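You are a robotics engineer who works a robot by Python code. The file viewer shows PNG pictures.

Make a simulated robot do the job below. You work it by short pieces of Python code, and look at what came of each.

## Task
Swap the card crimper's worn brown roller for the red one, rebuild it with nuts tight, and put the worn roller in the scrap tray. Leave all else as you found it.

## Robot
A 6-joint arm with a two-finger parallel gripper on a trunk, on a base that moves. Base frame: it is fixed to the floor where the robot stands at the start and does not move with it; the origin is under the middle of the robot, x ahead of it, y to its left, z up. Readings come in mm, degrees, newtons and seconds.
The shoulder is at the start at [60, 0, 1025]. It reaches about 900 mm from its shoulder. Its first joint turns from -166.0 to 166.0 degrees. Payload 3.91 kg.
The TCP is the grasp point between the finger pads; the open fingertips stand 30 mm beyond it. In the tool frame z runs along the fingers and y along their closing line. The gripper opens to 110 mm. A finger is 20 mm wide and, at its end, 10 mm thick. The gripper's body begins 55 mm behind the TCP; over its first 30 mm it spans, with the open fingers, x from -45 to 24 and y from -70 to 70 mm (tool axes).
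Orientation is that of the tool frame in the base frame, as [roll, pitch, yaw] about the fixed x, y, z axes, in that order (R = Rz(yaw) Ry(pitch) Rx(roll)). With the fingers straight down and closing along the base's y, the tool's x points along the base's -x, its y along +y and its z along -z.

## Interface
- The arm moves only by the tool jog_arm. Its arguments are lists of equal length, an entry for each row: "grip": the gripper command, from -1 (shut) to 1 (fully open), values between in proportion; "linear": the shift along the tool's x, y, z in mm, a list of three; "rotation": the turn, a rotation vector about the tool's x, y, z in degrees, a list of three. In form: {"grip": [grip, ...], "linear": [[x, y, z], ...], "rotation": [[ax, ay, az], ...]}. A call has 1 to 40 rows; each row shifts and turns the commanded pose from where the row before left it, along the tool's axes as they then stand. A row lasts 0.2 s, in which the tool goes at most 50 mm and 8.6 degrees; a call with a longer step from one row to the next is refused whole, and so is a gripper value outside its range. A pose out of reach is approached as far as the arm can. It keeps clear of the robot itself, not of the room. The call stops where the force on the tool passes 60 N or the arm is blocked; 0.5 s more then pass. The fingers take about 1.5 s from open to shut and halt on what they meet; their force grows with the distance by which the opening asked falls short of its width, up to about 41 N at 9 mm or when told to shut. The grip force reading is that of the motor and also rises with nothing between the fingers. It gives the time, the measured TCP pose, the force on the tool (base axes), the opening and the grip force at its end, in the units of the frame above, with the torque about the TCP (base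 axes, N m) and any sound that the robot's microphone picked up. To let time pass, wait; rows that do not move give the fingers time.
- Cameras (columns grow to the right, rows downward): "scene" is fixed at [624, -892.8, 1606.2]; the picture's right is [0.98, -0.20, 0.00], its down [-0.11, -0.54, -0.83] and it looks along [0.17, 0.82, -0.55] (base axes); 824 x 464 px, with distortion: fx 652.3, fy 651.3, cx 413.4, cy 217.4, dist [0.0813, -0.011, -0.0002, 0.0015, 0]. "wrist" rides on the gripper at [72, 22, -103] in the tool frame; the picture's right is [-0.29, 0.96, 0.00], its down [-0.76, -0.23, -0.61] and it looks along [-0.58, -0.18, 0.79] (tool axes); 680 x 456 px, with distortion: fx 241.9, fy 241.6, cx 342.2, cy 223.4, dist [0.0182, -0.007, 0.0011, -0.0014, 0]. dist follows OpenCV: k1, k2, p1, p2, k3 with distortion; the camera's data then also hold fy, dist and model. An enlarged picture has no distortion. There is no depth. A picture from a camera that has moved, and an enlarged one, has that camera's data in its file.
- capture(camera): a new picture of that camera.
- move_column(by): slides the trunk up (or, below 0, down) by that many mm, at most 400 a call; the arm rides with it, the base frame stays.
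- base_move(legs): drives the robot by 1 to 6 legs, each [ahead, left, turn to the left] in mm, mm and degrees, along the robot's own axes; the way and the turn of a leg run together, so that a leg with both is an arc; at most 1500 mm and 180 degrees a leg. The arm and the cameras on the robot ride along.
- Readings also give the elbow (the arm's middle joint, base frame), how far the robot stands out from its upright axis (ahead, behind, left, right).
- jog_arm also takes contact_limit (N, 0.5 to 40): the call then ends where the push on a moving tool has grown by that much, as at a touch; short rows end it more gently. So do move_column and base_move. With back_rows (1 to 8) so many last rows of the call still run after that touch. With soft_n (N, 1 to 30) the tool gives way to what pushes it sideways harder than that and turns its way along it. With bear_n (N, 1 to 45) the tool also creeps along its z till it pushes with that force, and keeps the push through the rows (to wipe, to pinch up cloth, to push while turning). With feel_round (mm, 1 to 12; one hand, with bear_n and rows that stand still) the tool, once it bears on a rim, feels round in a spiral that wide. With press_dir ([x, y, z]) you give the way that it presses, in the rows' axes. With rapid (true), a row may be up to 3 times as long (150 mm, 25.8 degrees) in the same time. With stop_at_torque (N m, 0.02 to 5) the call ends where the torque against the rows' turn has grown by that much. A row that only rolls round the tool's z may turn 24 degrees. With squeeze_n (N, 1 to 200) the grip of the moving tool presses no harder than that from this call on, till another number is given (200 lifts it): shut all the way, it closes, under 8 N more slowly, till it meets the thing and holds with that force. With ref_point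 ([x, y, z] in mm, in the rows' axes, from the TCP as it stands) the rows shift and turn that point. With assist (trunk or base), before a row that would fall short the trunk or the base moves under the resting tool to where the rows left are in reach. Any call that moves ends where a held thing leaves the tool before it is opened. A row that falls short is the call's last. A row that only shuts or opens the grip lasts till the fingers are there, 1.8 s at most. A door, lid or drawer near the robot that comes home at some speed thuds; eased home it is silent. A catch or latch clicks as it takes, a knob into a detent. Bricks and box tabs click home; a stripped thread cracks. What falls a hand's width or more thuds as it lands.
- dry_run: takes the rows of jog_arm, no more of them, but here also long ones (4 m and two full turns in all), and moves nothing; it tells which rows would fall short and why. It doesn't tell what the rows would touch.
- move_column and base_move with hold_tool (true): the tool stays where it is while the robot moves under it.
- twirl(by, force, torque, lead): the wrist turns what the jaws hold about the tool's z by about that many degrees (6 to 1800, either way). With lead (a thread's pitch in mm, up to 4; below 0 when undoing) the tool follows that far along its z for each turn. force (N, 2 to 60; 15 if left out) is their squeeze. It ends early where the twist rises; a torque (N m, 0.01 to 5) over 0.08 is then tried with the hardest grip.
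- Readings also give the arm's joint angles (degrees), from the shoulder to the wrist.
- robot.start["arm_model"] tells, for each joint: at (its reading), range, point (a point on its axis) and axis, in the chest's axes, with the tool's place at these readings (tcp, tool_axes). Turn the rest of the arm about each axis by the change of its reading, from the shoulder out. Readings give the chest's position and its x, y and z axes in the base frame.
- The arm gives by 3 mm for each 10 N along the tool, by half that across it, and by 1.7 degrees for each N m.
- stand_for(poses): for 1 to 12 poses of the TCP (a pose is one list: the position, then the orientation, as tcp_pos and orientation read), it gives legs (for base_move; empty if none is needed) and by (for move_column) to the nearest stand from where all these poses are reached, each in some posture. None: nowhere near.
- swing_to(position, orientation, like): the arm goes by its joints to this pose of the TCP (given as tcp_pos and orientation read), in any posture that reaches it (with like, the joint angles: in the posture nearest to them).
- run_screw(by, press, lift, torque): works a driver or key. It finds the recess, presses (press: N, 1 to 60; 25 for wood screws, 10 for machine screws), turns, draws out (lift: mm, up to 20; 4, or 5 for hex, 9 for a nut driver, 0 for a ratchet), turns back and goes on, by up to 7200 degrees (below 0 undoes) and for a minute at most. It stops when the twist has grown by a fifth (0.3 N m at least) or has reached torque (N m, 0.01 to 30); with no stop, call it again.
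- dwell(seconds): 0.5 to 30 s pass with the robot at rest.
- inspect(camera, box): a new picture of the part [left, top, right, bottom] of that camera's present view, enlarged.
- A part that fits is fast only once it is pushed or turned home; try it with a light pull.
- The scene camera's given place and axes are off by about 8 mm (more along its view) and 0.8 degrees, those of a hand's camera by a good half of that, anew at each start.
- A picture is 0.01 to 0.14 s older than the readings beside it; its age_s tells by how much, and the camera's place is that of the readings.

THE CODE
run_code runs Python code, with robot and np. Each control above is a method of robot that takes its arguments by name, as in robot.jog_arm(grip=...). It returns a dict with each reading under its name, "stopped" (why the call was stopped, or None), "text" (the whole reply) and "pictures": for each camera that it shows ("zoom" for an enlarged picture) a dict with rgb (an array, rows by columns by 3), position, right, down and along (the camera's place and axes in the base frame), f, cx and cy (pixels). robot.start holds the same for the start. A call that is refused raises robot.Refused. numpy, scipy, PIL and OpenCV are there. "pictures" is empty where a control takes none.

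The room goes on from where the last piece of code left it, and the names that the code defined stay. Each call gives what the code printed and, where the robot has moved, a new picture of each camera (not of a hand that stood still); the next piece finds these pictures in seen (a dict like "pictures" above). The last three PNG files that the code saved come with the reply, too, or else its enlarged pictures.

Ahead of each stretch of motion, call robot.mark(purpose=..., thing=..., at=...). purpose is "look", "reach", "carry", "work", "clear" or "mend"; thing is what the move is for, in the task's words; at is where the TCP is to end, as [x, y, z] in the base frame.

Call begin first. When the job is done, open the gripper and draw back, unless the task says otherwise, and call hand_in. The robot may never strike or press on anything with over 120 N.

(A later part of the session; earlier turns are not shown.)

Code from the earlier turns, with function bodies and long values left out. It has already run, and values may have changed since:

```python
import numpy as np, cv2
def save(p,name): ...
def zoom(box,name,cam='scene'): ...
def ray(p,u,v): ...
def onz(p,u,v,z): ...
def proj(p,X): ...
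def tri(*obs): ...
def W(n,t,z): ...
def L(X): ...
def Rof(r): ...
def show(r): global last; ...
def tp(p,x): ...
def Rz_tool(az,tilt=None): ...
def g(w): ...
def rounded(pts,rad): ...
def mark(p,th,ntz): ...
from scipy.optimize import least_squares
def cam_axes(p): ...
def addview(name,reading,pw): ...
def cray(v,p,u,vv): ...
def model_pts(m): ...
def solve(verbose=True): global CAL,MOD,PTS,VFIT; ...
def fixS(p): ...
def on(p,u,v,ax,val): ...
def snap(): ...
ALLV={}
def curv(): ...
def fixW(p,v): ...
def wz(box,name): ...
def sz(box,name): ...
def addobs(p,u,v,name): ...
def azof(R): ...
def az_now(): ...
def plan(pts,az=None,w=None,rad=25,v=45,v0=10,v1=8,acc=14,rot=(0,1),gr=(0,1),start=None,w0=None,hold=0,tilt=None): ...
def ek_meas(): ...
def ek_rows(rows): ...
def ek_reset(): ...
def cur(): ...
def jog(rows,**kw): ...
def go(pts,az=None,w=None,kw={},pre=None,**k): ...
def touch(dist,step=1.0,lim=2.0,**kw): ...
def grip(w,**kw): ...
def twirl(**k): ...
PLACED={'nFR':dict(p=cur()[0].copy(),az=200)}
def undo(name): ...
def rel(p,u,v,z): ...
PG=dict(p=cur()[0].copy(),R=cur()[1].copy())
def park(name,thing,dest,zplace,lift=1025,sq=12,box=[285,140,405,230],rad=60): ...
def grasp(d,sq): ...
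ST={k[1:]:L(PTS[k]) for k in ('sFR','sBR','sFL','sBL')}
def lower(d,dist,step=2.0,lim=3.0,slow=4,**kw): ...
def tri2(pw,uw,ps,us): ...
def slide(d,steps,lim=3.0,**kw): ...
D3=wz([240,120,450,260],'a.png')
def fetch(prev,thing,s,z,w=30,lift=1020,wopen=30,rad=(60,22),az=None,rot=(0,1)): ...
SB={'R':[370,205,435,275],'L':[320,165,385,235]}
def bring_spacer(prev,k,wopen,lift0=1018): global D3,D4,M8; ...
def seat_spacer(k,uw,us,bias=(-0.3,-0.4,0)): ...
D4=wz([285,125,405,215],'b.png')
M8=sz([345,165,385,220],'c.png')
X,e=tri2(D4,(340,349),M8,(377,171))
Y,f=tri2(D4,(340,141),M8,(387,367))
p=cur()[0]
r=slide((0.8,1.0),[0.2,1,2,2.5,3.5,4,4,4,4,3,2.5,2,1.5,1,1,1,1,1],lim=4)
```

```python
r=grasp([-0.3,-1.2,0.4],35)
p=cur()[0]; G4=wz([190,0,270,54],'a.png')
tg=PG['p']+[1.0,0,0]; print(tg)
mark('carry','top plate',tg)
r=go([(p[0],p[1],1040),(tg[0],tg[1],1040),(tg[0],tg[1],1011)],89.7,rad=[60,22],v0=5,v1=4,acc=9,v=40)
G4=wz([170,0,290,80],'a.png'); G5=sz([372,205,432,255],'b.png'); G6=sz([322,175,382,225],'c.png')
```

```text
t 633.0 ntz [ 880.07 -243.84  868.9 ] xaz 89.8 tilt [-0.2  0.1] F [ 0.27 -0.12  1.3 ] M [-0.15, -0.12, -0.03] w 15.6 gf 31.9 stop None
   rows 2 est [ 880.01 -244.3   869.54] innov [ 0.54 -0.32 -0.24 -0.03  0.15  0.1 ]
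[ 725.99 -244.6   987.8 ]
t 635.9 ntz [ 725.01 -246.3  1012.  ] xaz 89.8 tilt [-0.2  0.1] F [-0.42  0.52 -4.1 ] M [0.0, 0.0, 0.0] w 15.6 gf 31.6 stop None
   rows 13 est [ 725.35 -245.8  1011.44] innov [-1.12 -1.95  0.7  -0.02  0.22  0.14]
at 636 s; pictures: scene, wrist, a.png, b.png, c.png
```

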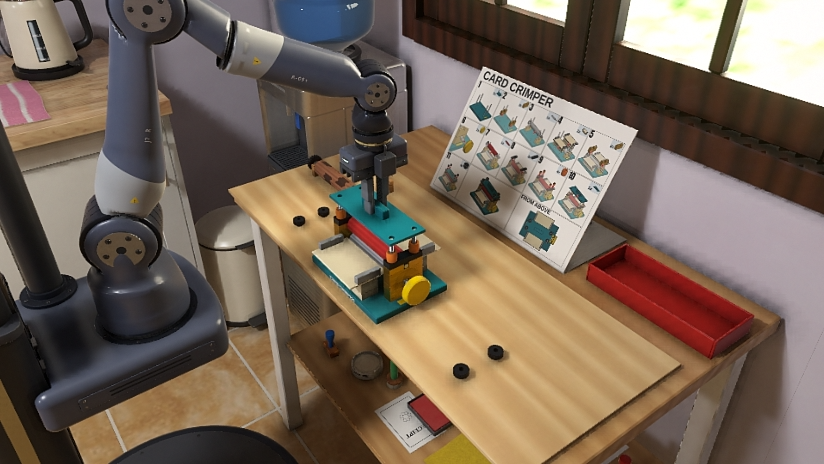

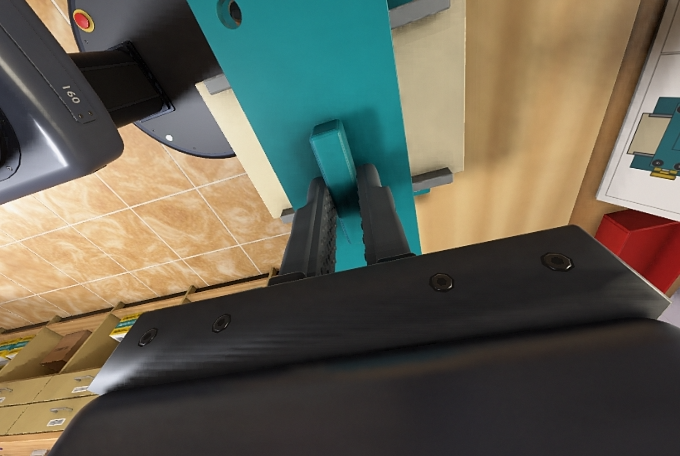

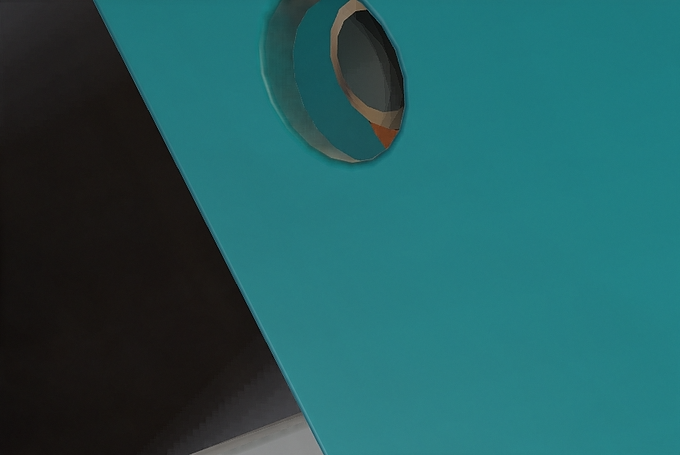

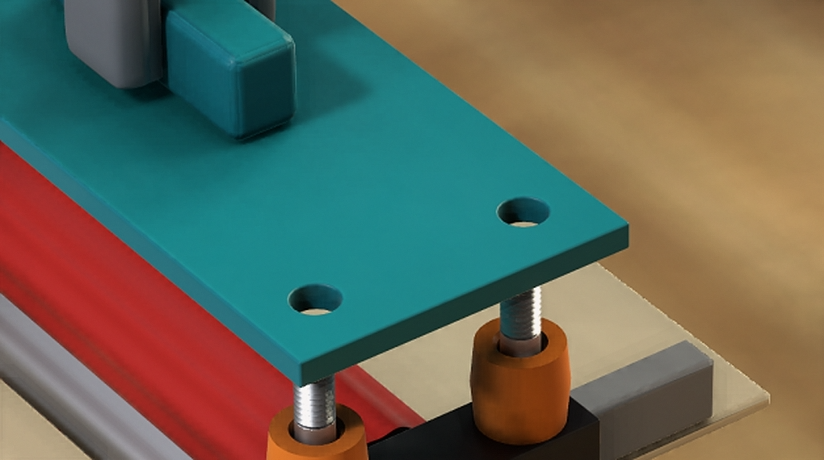

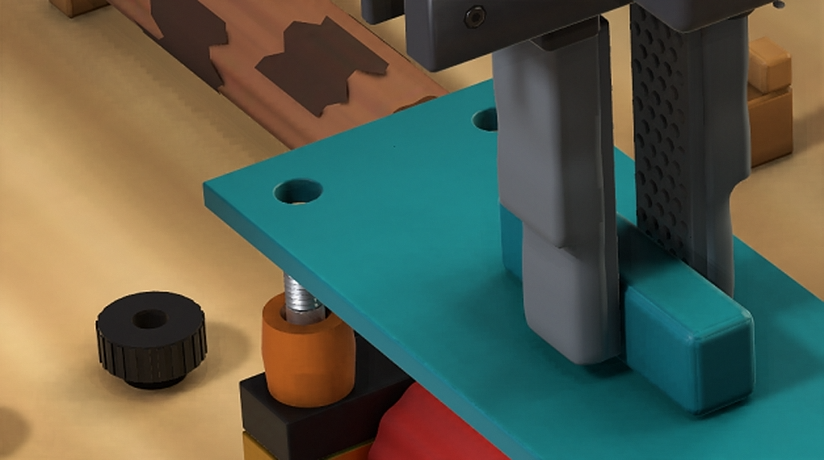

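```python
X,e=tri2(G4,(334,76),G6,(298,191)); print('FL',X,e,ST['FL']-X)
def platefit(obs):
    def P(x,k):
        i,j=dict(FR=(-1,-1),BR=(1,-1),FL=(-1,1),BL=(1,1))[k]; a=np.radians(x[3]); v=np.array([i*MOD[3],j*MOD[4]])
        return np.array([x[0]+np.cos(a)*v[0]-np.sin(a)*v[1],x[1]+np.sin(a)*v[0]+np.cos(a)*v[1],x[2]+np.radians(x[4])*v[1]])
    def res(x):
        o=[]
        for p,u,v,k in obs:
            a,d=ray(p,u,v); o+=list(np.cross(W(*P(x,k))-a,d)/0.25)
        return np.r_[o,x[4]/0.5]
    s=least_squares(res,[725,-244,976,-.3,0]); print(s.x,s.cost,np.sqrt(np.diag(np.linalg.inv(s.jac.T@s.jac))))
    for k in ST: print(k,ST[k]-P(s.x,k))
    return s.x
px=platefit([(G4,334,76,'FL'),(G6,298,191,'FL'),(G5,315,299,'FR'),(G5,523,212,'BR')]); print(MOD[:3])
print('stud FL top by wrist',on(G4,381,62,2,966.94))
print('scene check of studs', proj(G5,W(ST['FR'][0],ST['FR'][1],948)),proj(G5,W(ST['BR'][0],ST['BR'][1],948)),proj(G6,W(ST['FL'][0],ST['FL'][1],948)))
```

```text
FL [ 701.42 -160.25  977.91] [0.2, 0.2] [  0.55   1.98 -10.97]
[ 725.13 -245.17  977.93   -0.22   -0.02] 1.4072899314677327 [0.18 0.27 0.26 0.12 0.12]
FR [  0.23   1.95 -11.03]
BR [  0.23   1.86 -11.03]
FL [  0.56   1.95 -10.96]
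BL [  0.56   1.86 -10.96]
[ 725.52 -243.27   -0.33]
stud FL top by wrist [ 701.66 -158.71  966.94]
scene check of studs [[312.75 425.26]] [[519.98 336.44]] [[304.01 309.63]]
at 636 s; pictures: none, as the robot has not moved
```

```python
p=cur()[0]; mark('carry','top plate',(p[0]+.4,p[1]+1.7,p[2]-25.3))
r=slide((0.4,1.7),[0.5,1.5,2,1.5,1.5,1.5,2,3,3,2.5,2,1.5,1,1,1,1,1,1,1],lim=5.5)
print('travel',p[2]-cur()[0][2])
G4=wz([170,0,290,80],'a.png'); G5=sz([325,180,435,260],'c.png')
```

```text
t 639.9 ntz [ 727.28 -243.71  987.3 ] xaz 89.8 tilt [-0.2  0.1] F [-0.42 -0.69 -1.7 ] M [0.03, -0.03, -0.03] w 15.6 gf 32.3 stop stopped in row 17: the force on the tool changed by as much as was asked; the commanded pose now lies on the row's line, as far along as the tool got
   est [ 726.25 -244.19  987.35]
travel 24.09527443145373
at 640 s; pictures: scene, wrist, a.png, c.png
```

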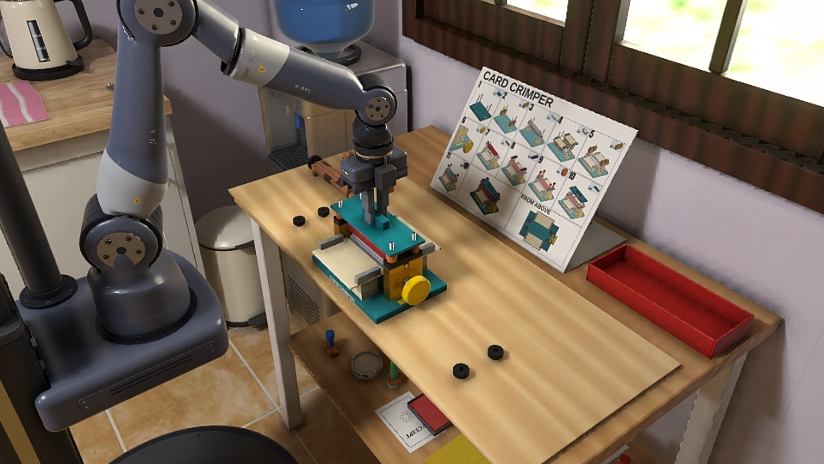

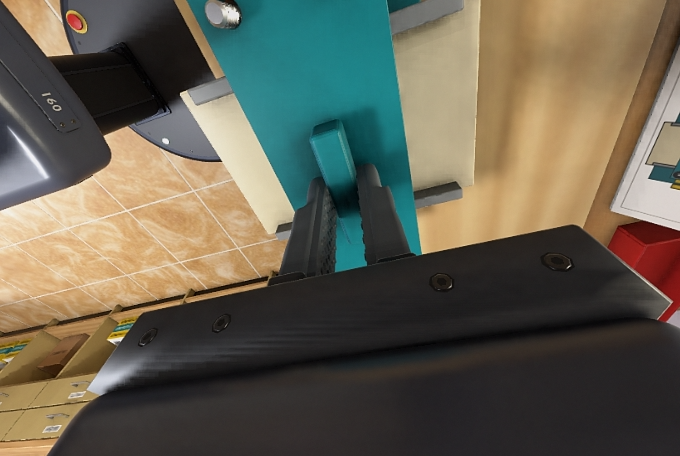

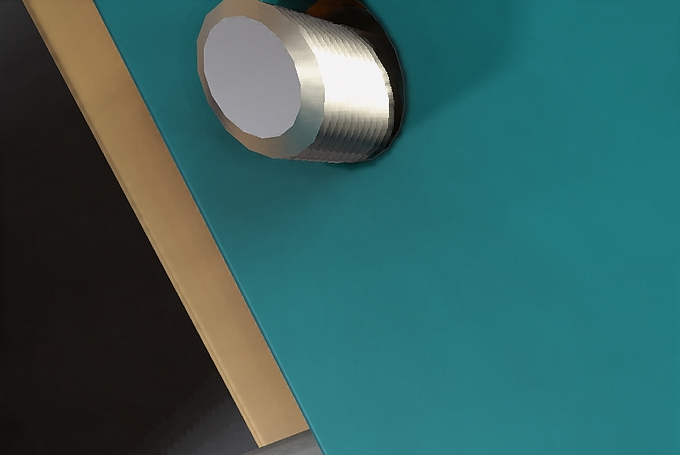

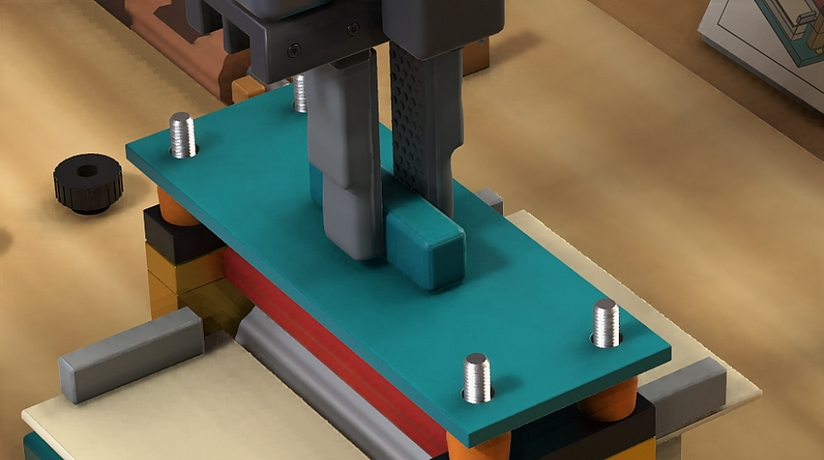

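```python
def bring_nut(prev,k,wopen,az1,az2,lift0=1030,rad0=(24,70)):
    global D3,D4,M8
    q=PLACED['n'+k]['p']
    if wopen is not None:
        p=cur()[0]; mark('clear',prev,(p[0],p[1],p[2]+40)); grip(wopen,squeeze_n=200)
    p=cur()[0]; mark('reach','nut',(q[0],q[1],863))
    go([(p[0],p[1],lift0),(q[0],q[1],lift0-10),(q[0],q[1],863.0)],az1,w=38,rad=list(rad0),v1=6,gr=(.25,.7),rot=(.1,.85),kw=dict(squeeze_n=200))
    D3=wz([285,140,405,230],'a.png')
def carry_nut(k,d,az2):
    global D3,D4,M8
    grasp(d,20)
    p=cur()[0]; D3=wz([285,140,405,230],'a.png')
    tg=ST[k].copy(); tg[2]=986
    mark('carry','nut',tg)
    go([(p[0],p[1],1024),(tg[0],tg[1],1026),(tg[0],tg[1],1004.5)],az2,rad=[70,15],v0=6,v1=4,acc=11,rot=(.1,.85))
    D4=wz([285,125,405,215],'b.png'); M8=sz(SB[k[1]],'c.png')
bring_nut('top plate','FR',30,130,170)
```

```text
t 641.1 ntz [ 727.67 -243.34  987.  ] xaz 89.8 tilt [-0.2  0.1] F [-0.48 -0.33  0.1 ] M [0.01, -0.02, -0.04] w 30.5 gf 0.1 stop None
   rows 1 est [ 726.54 -244.11  987.22] innov [ 0.83  0.23 -0.24 -0.03  0.13  0.03]
t 644.9 ntz [ 689.76 -533.38  863.1 ] xaz 130.0 tilt [0.1  0.35] F [-0.39  0.84  0.1 ] M [-0.01, 0.03, 0.0] w 37.3 gf 0.1 stop None
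   rows 14 est [ 689.65 -533.9   862.99] innov [ 1.3   0.4   0.04  0.25  0.01 -0.06]
at 645 s; pictures: scene, wrist, a.png
```

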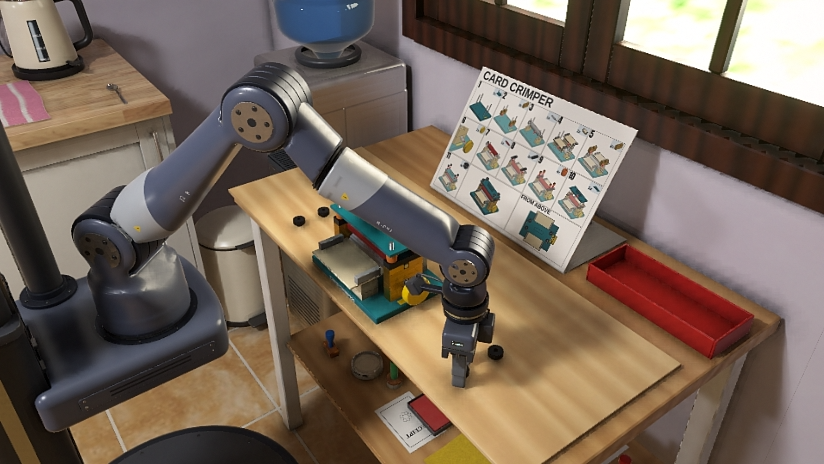

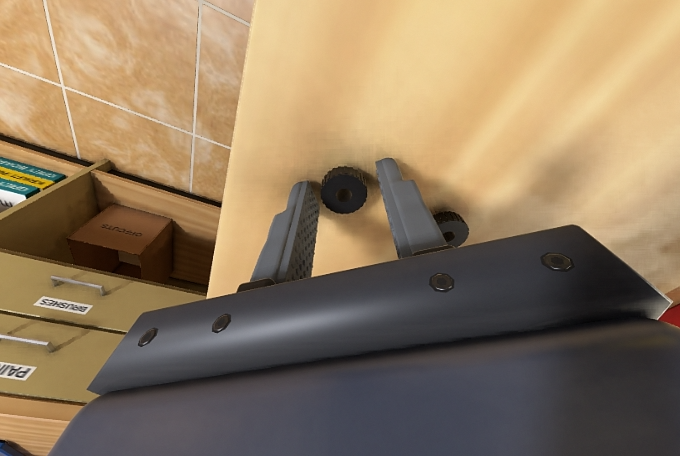

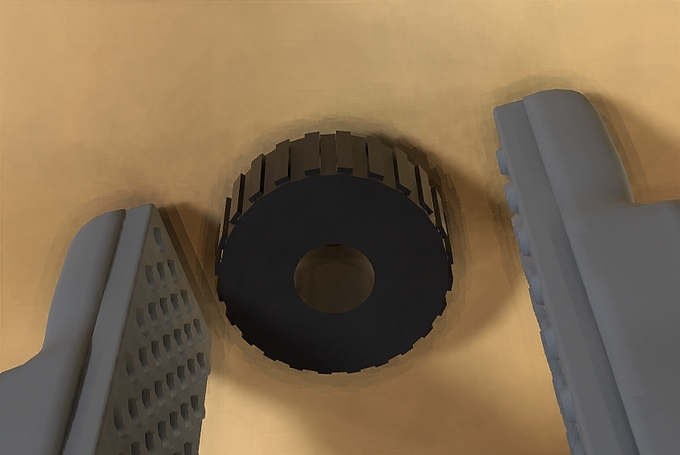

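```python
d=rel(D3,334,279,845.4); print(d)
carry_nut('FR',[d[0],d[1],0],170)
```

```text
[ -1.38   0.22 -17.59]
t 646.3 ntz [ 688.97 -533.68  862.9 ] xaz 129.9 tilt [-0.04  0.36] F [-0.48  0.88  0.3 ] M [0.01, 0.0, 0.02] w 25.0 gf 19.1 stop None
   rows 2 est [ 688.53 -533.65  862.77] innov [ 0.6   0.06 -0.49  0.09  0.1  -0.08]
t 650.0 ntz [ 701.13 -326.28 1004.  ] xaz 170.0 tilt [ 0.18 -0.13] F [-0.34  0.7  -0.3 ] M [0.0, -0.01, -0.01] w 25.0 gf 18.4 stop None
   rows 13 est [ 700.91 -326.85 1004.33] innov [-0.05  1.68 -0.19 -0.06 -0.31  0.05]
at 650 s; pictures: scene, wrist, a.png, b.png, c.png
```

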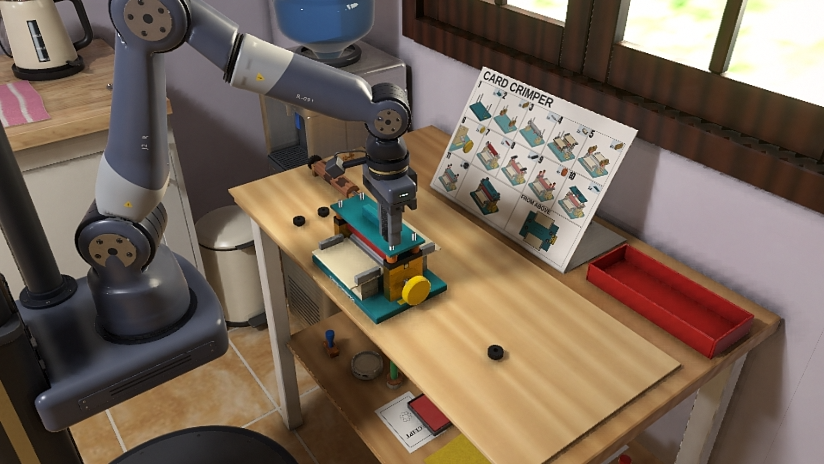

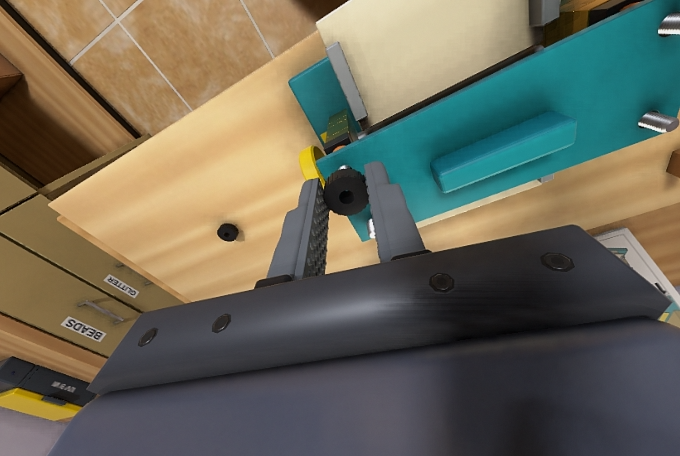

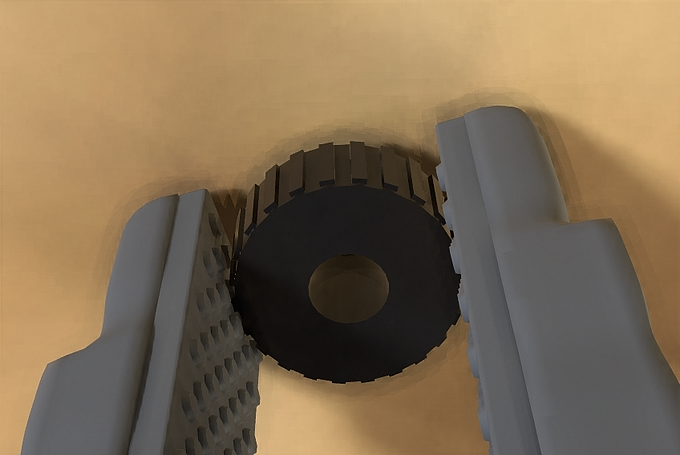

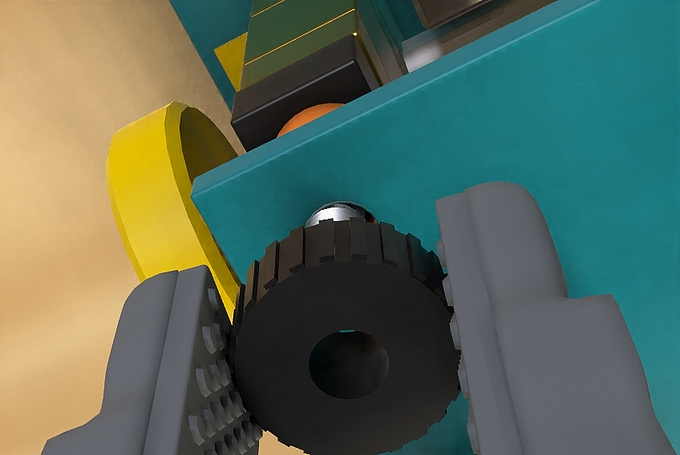

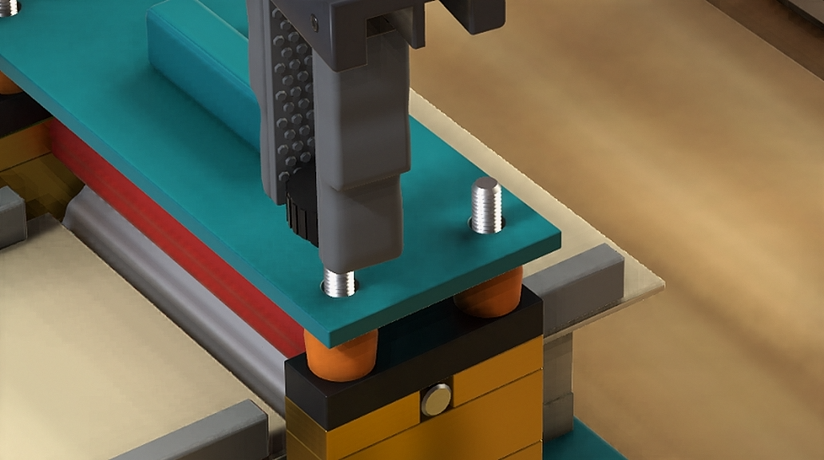

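```python
z=cur()[0][2]; V=L(ALLV[D4['view']]['p'])
X=on(D4,349,364,2,V[2]-17.4); print('nut',X,'rel',X-V,'stud-nut',ST['FR']-X,'est',cur()[0],V)
print('stud by wrist (thread start)',on(D4,340,228,2,955), proj(D4,W(*ST['FR'][:2],952.6)),proj(D4,W(*ST['FR'][:2],960)))
print('plate corner',on(D4,191,198,2,952.6))
for dx in (-12.5,0): 
    c=W(*ST['FR'][:2],z-22)+dx*M8['right']; print(proj(M8,c))
```

```text
nut [ 701.46 -326.17  986.91] rel [  0.52   0.14 -17.4 ] stud-nut [ -0.47  -1.82 -19.97] est [ 700.91 -326.85 1004.33] [ 700.94 -326.31 1004.31]
stud by wrist (thread start) [ 700.55 -326.43  955.  ] [[330.53 227.81]] [[330.78 253.71]]
plate corner [ 689.3  -342.07  952.6 ]
[[285.92 196.21]]
[[334.5  196.21]]
at 650 s; pictures: none, as the robot has not moved
```

```python
p=cur()[0]; mark('carry','nut',(p[0]-.6,p[1]-.9,991))
r=slide((-0.6,-0.9),[0.5,1.5,1.5,1.5,1.5,1.5,1.5]+[1]*10,lim=3)
print('travel',p[2]-cur()[0][2])
D4=wz([285,140,405,230],'b.png'); M8=sz(SB['R'],'c.png')
```

```text
t 651.6 ntz [ 699.98 -327.85 1000.3 ] xaz 170.0 tilt [ 0.3  -0.05] F [ 0.75  0.21 -0.2 ] M [0.03, -0.0, 0.0] w 25.0 gf 18.4 stop stopped in row 5: the force on the tool changed by as much as was asked; the commanded pose now lies on the row's line, as far along as the tool got
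   est [ 699.71 -327.86  999.89]
travel 4.431204457623039
at 652 s; pictures: scene, wrist, b.png, c.png
```

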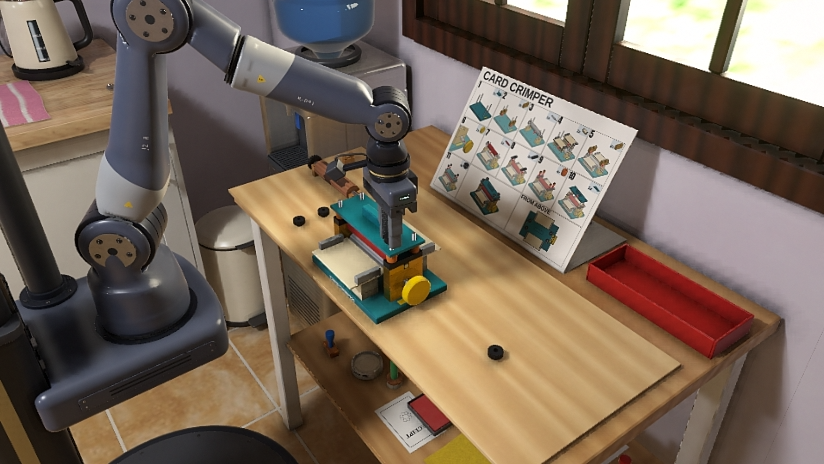

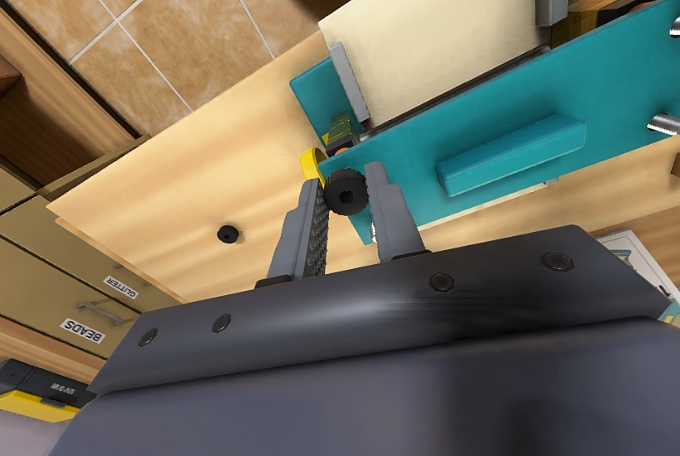

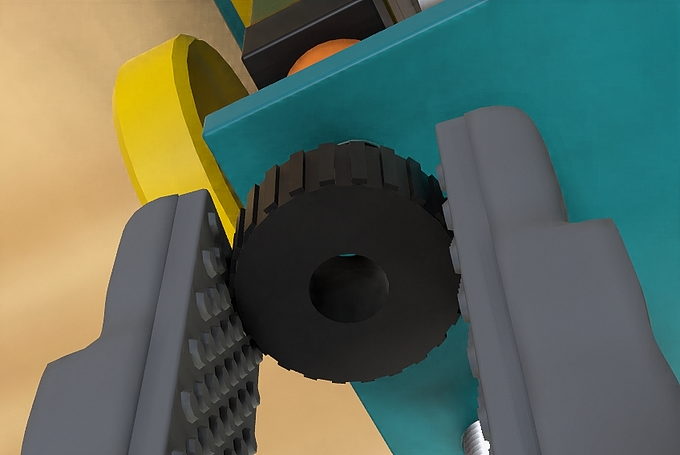

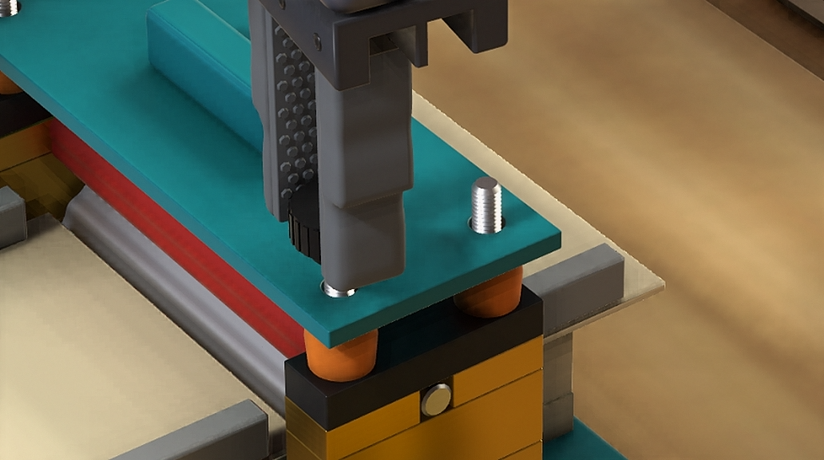

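```python
V=L(ALLV[curv()]['p'])
M9=sz([378,232,404,258],'c.png'); D5=wz([310,145,380,200],'a.png')
z=cur()[0][2]
for dx in (-12.5,0): print(proj(M9,W(*ST['FR'][:2],z-22)+dx*M9['right']))
print('stud foot',proj(M9,W(*ST['FR'][:2],955)))
print('nut',on(D4,349,289,2,V[2]-17.4),'plate corner',on(D4,203,137,2,952.6),'before: [689.3,-342.07]')
print('corner by scene',on(M8,330,333,2,952.6))
```

```text
[[299.01 110.24]]
[[409.02 110.24]]
stud foot [[413.73 273.49]]
nut [ 699.86 -327.86  982.49] plate corner [ 688.45 -342.02  952.6 ] before: [689.3,-342.07]
corner by scene [ 688.7  -342.35  952.6 ]
at 652 s; pictures: c.png, a.png
```

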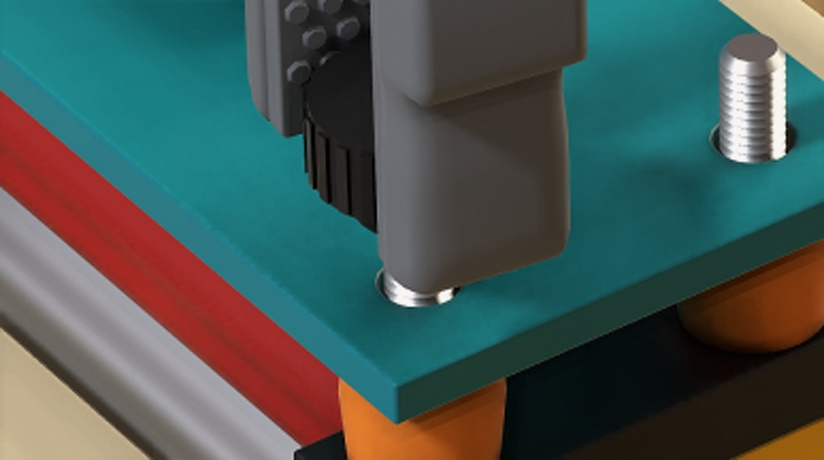

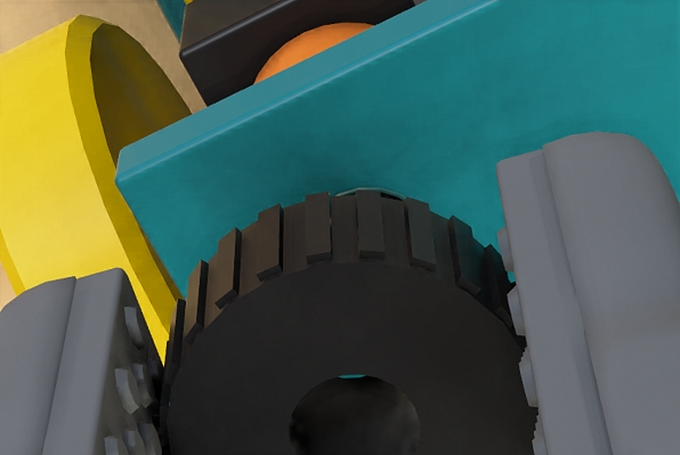

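```python
p=cur()[0]; mark('carry','nut',(p[0]+.75,p[1]+1.0,991))
r=slide((0.75,1.0),[-0.3,0.5,1,1.5,1.5,1.5]+[1]*8,lim=4)
print('travel',p[2]-cur()[0][2])
D4=wz([285,140,405,230],'b.png'); M9=sz([378,232,404,258],'c.png')
```

```text
t 654.0 ntz [ 700.62 -326.93  991.9 ] xaz 170.0 tilt [ 0.28 -0.15] F [-0.03 -1.52 -1.3 ] M [-0.04, -0.02, 0.0] w 24.8 gf 18.5 stop stopped in row 9: the force on the tool changed by as much as was asked; the commanded pose now lies on the row's line, as far along as the tool got
   est [ 700.54 -326.75  992.29]
travel 7.602681586687936
at 654 s; pictures: scene, wrist, b.png, c.png
```

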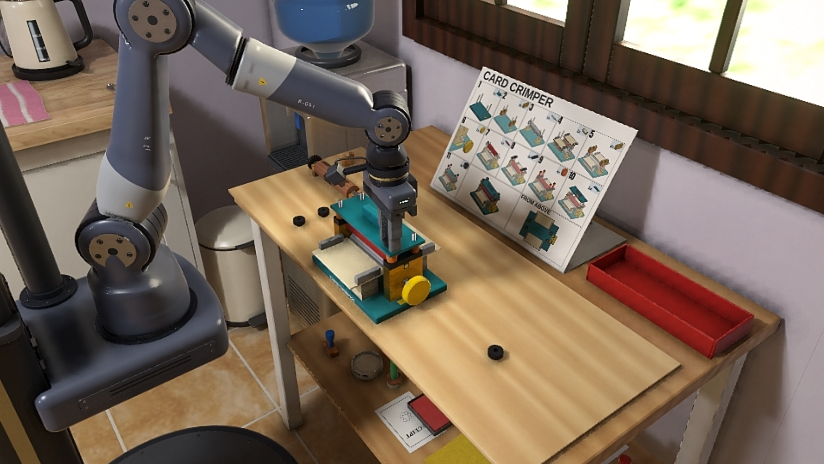

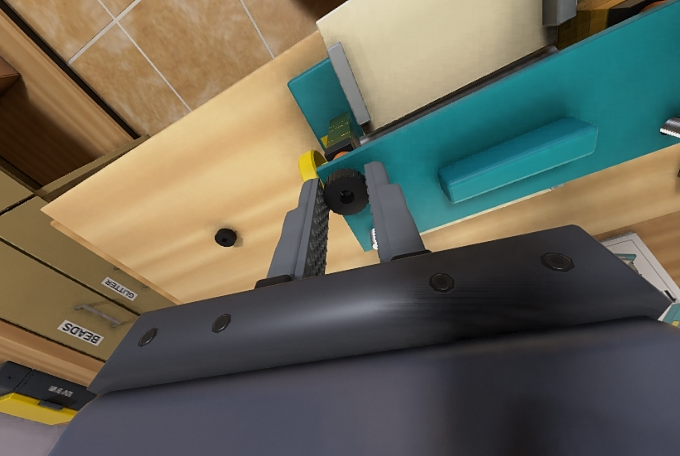

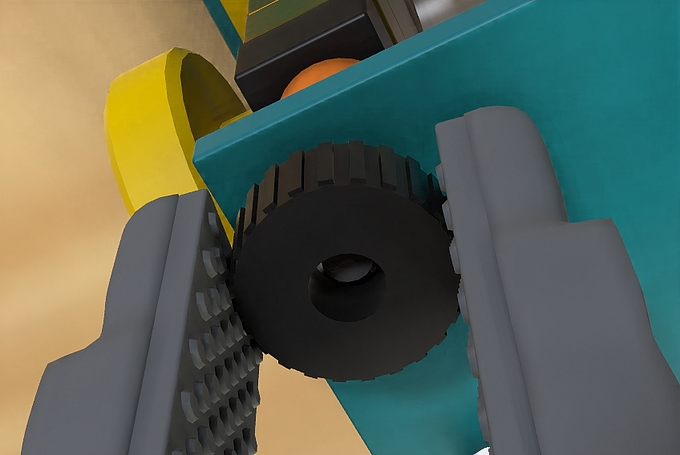

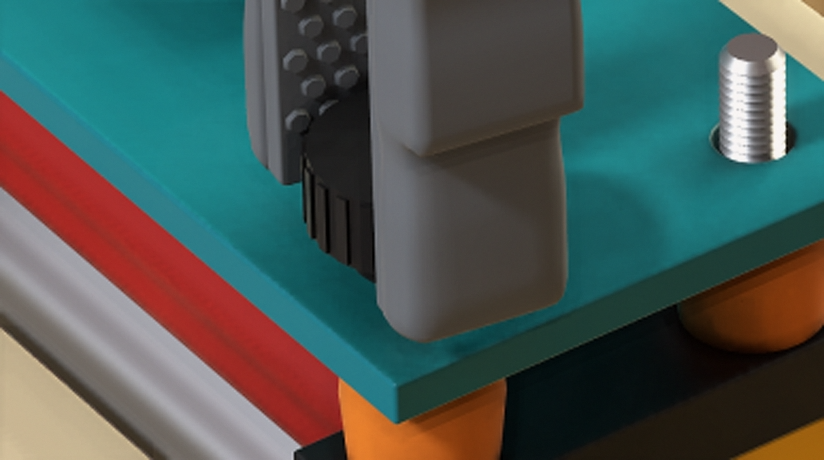

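```python
mark('work','nut',(701,-327.6,986))
r=twirl(by=1800,force=15,torque=0.7,lead=1.35); print(r['text'])
D4=wz([285,140,405,230],'b.png'); M9=sz([365,200,435,262],'c.png')
```

```text
t 712.6 ntz [ 700.61 -327.91  989.8 ] xaz -1.1 tilt [-0.5   0.01] F [-0.18  0.08  0.2 ] M [-0.03, -0.01, -0.02] w 38.5 gf 0.1 stop None
   rolled 1070.0 strokes 7 q [30.6, 26.3, 0.0, 88.9, -0.3, 65.3, 150.5] est [ 700.11 -328.34  989.32]
time_s: 712.6
tcp_pos: [773.5, -9.2, 989.8]
orientation: [180.0, 0.5, 23.3]
ft_force: [-0.2, 0.0, 0.2]
mean force: [0.2, 0.04, -0.48]
moment: [-0.02, -0.02, -0.02]
width: 38.5
grasp_force: 0.1
joint angles: [30.6, 26.3, 0.0, 88.9, -0.3, 65.3, 150.5]
elbow: [488.3, 23.3, 1363.3]
trunk travel left (down, up): [-465.0, 125.0]
robot x, y, heading: [298.7, 16.8, 24.3]
stands out: [525.0, 296.0, 296.0, 296.0]
chest position: [297.4, 13.1, 1025.2]
chest axes: [[0.9114, 0.4115, -0.0005], [-0.4115, 0.9114, 0.0], [0.0005, 0.0002, 1.0]]
fingers rolled: 1070.0
strokes: 7
at 713 s; pictures: scene, wrist, b.png, c.png
```

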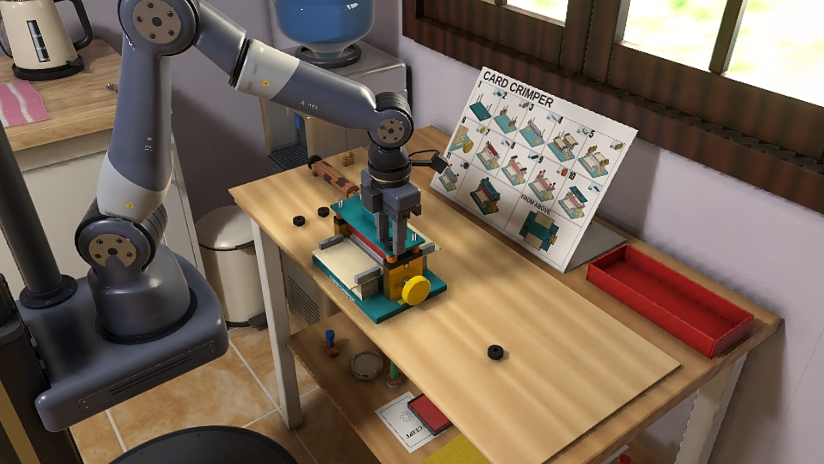

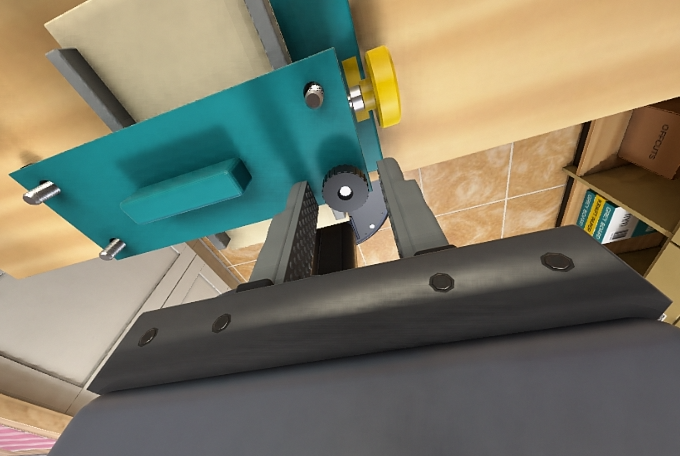

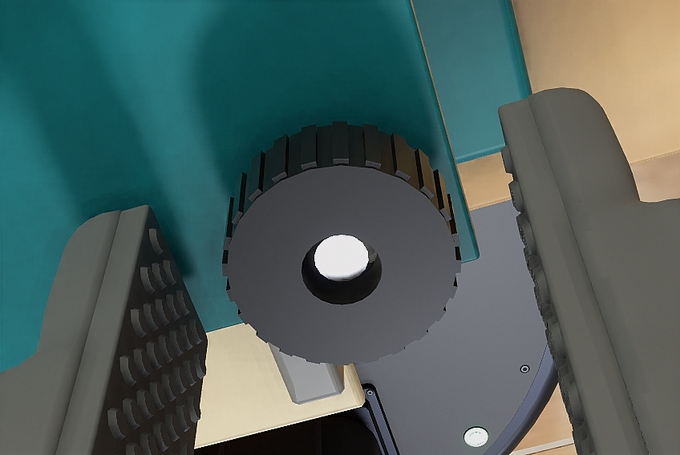

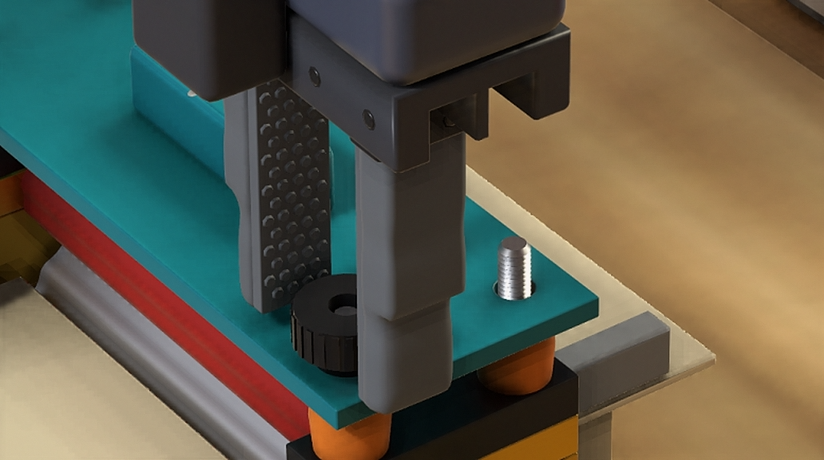

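```python
mark('work','nut',(701,-327.6,987))
r=twirl(by=1080,force=15,torque=0.7,lead=1.35); print(r['text'])
D4=wz([285,140,405,230],'b.png'); M9=sz([365,200,435,262],'c.png')
```

```text
t 764.0 ntz [ 701.77 -328.99  986.1 ] xaz 123.0 tilt [-0.52  0.26] F [ 0.15 -0.4  -0.1 ] M [-0.04, 0.01, -0.02] w 38.4 gf 0.0 stop it turns too hard, or the strokes slip, at about 0.58 N m
   rolled 399.0 strokes 6 q [30.8, 26.7, 0.0, 88.8, 0.0, 65.1, 26.1] est [ 701.9  -329.77  986.66]
time_s: 764.0
tcp_pos: [775.0, -9.7, 986.1]
orientation: [-179.7, -0.5, 147.4]
ft_force: [0.3, -0.3, -0.1]
mean force: [-0.32, -0.3, 0.24]
moment: [-0.04, -0.01, -0.02]
width: 38.4
grasp_force: 0.0
joint angles: [30.8, 26.7, 0.0, 88.8, 0.0, 65.1, 26.1]
elbow: [488.0, 24.2, 1366.2]
trunk travel left (down, up): [-465.0, 125.0]
robot x, y, heading: [298.7, 16.8, 24.3]
stands out: [487.0, 296.0, 296.0, 296.0]
chest position: [297.4, 13.1, 1025.2]
chest axes: [[0.9114, 0.4115, -0.0005], [-0.4115, 0.9114, 0.0], [0.0005, 0.0002, 1.0]]
fingers rolled: 399.0
strokes: 6
stopped: it turns too hard, or the strokes slip, at about 0.58 N m
at 764 s; pictures: scene, wrist, b.png, c.png
```

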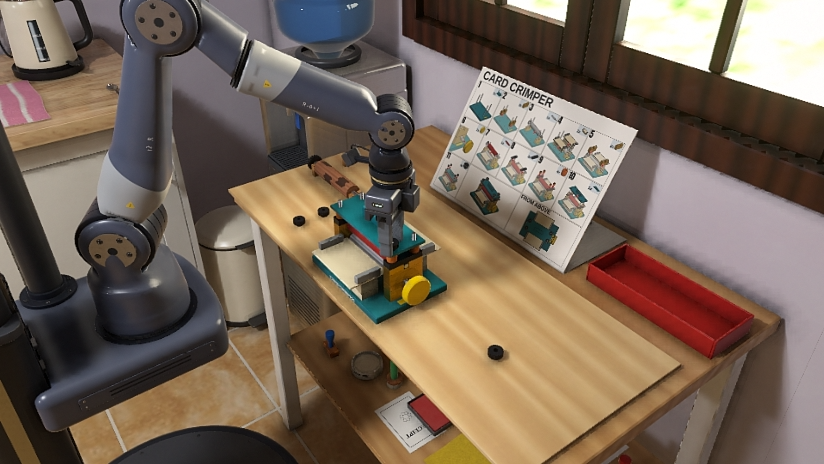

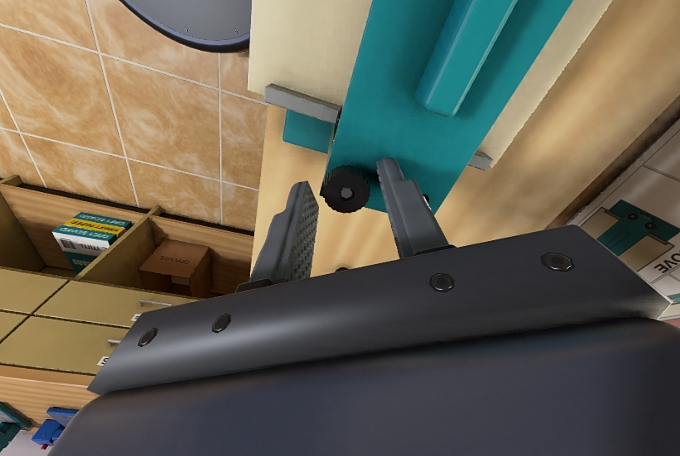

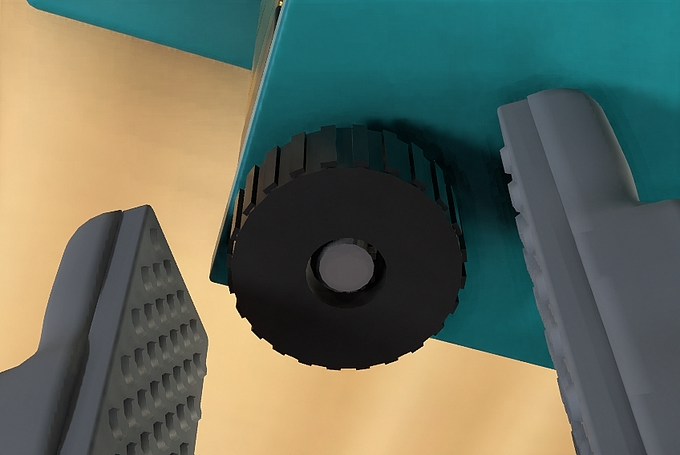

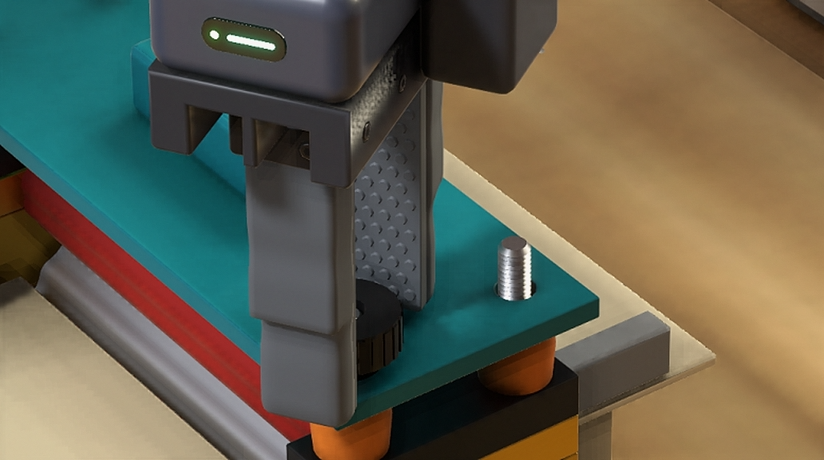

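```python
p=cur()[0]; mark('clear','nut',(p[0],p[1],p[2]+30))
bring_nut('nut','BR',None,105,92,lift0=1022,rad0=(20,70))
M9=sz([365,200,435,262],'c.png')
```

```text
t 767.5 ntz [ 759.2  -534.03  863.7 ] xaz 105.1 tilt [0.26 0.17] F [-0.6  0.6 -0.3] M [0.03, 0.02, 0.0] w 38.4 gf 0.0 stop None
   rows 12 est [ 759.8  -534.79  863.35] innov [-0.98  1.73  0.53  0.18 -0.15  0.1 ]
at 768 s; pictures: scene, wrist, a.png, c.png
```

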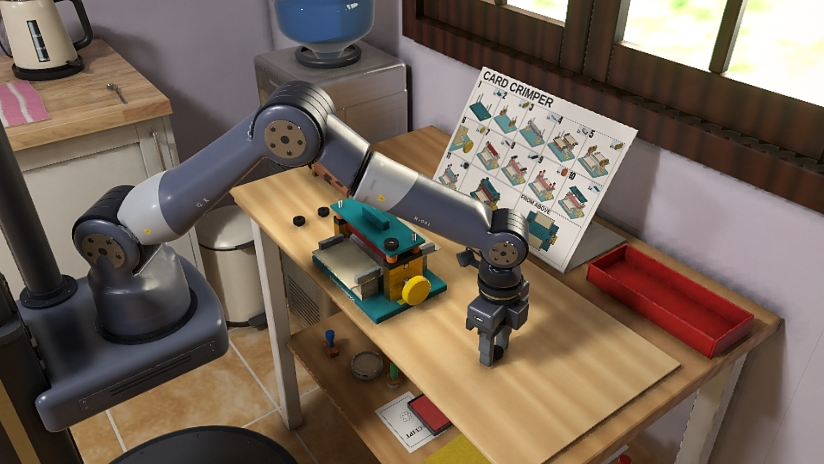

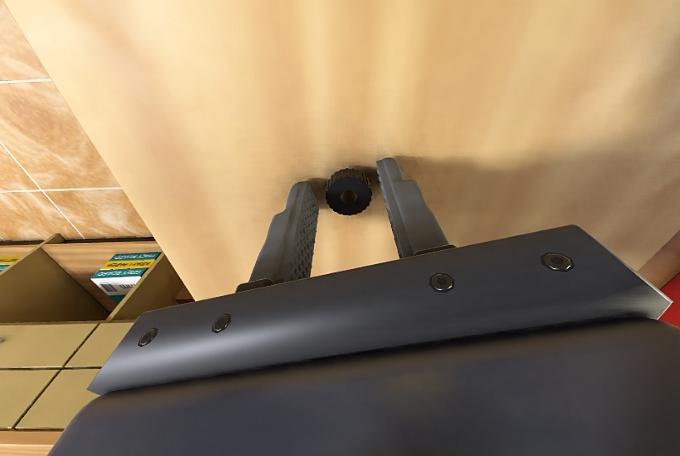

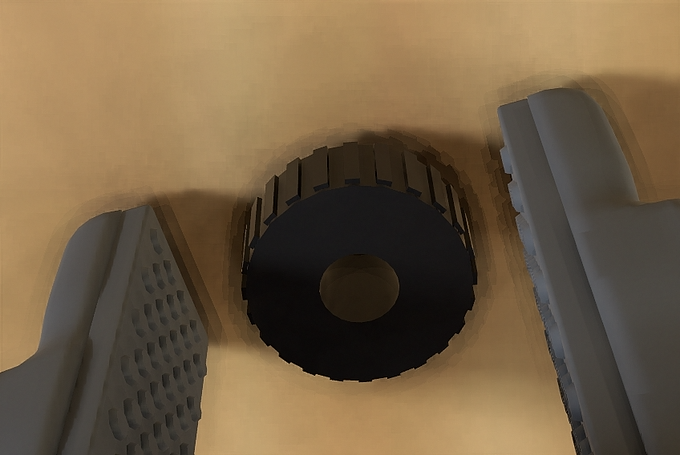

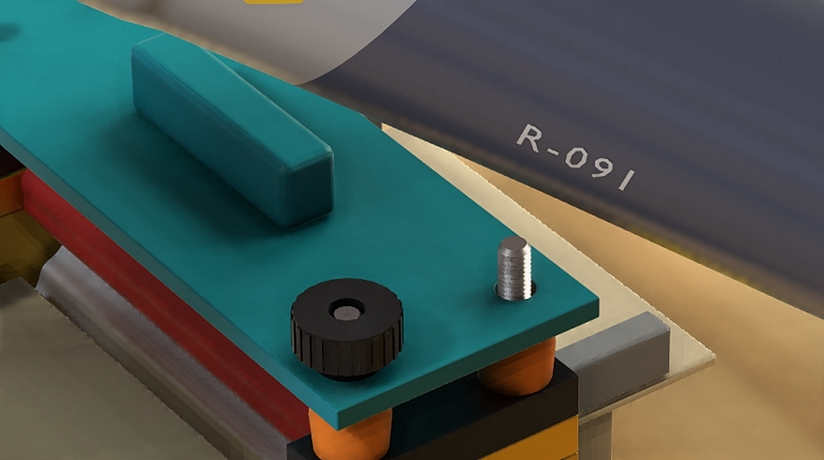

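```python
d=rel(D3,359,287,845.4); print(d)
carry_nut('BR',[d[0]*.8,d[1]*.8,0],92)
M8=sz([395,215,435,255],'c.png')
```

```text
[  1.52  -0.53 -17.95]
t 768.8 ntz [ 760.45 -535.14  863.5 ] xaz 105.0 tilt [0.02 0.32] F [ 0.84 -1.04 -0.2 ] M [-0.0, 0.01, 0.0] w 25.1 gf 19.2 stop None
   rows 2 est [ 760.79 -535.3   863.28] innov [-0.49 -0.25 -0.1   0.1   0.18 -0.01]
t 772.3 ntz [ 750.12 -326.98 1002.3 ] xaz 91.8 tilt [ 0.01 -0.3 ] F [ 0.31 -0.03 -0.1 ] M [0.04, 0.01, -0.01] w 25.1 gf 18.4 stop None
   rows 13 est [ 749.6  -327.82 1003.35] innov [ 0.72  0.57 -1.61 -0.36 -0.1  -0.19]
at 772 s; pictures: scene, wrist, a.png, b.png, c.png
```

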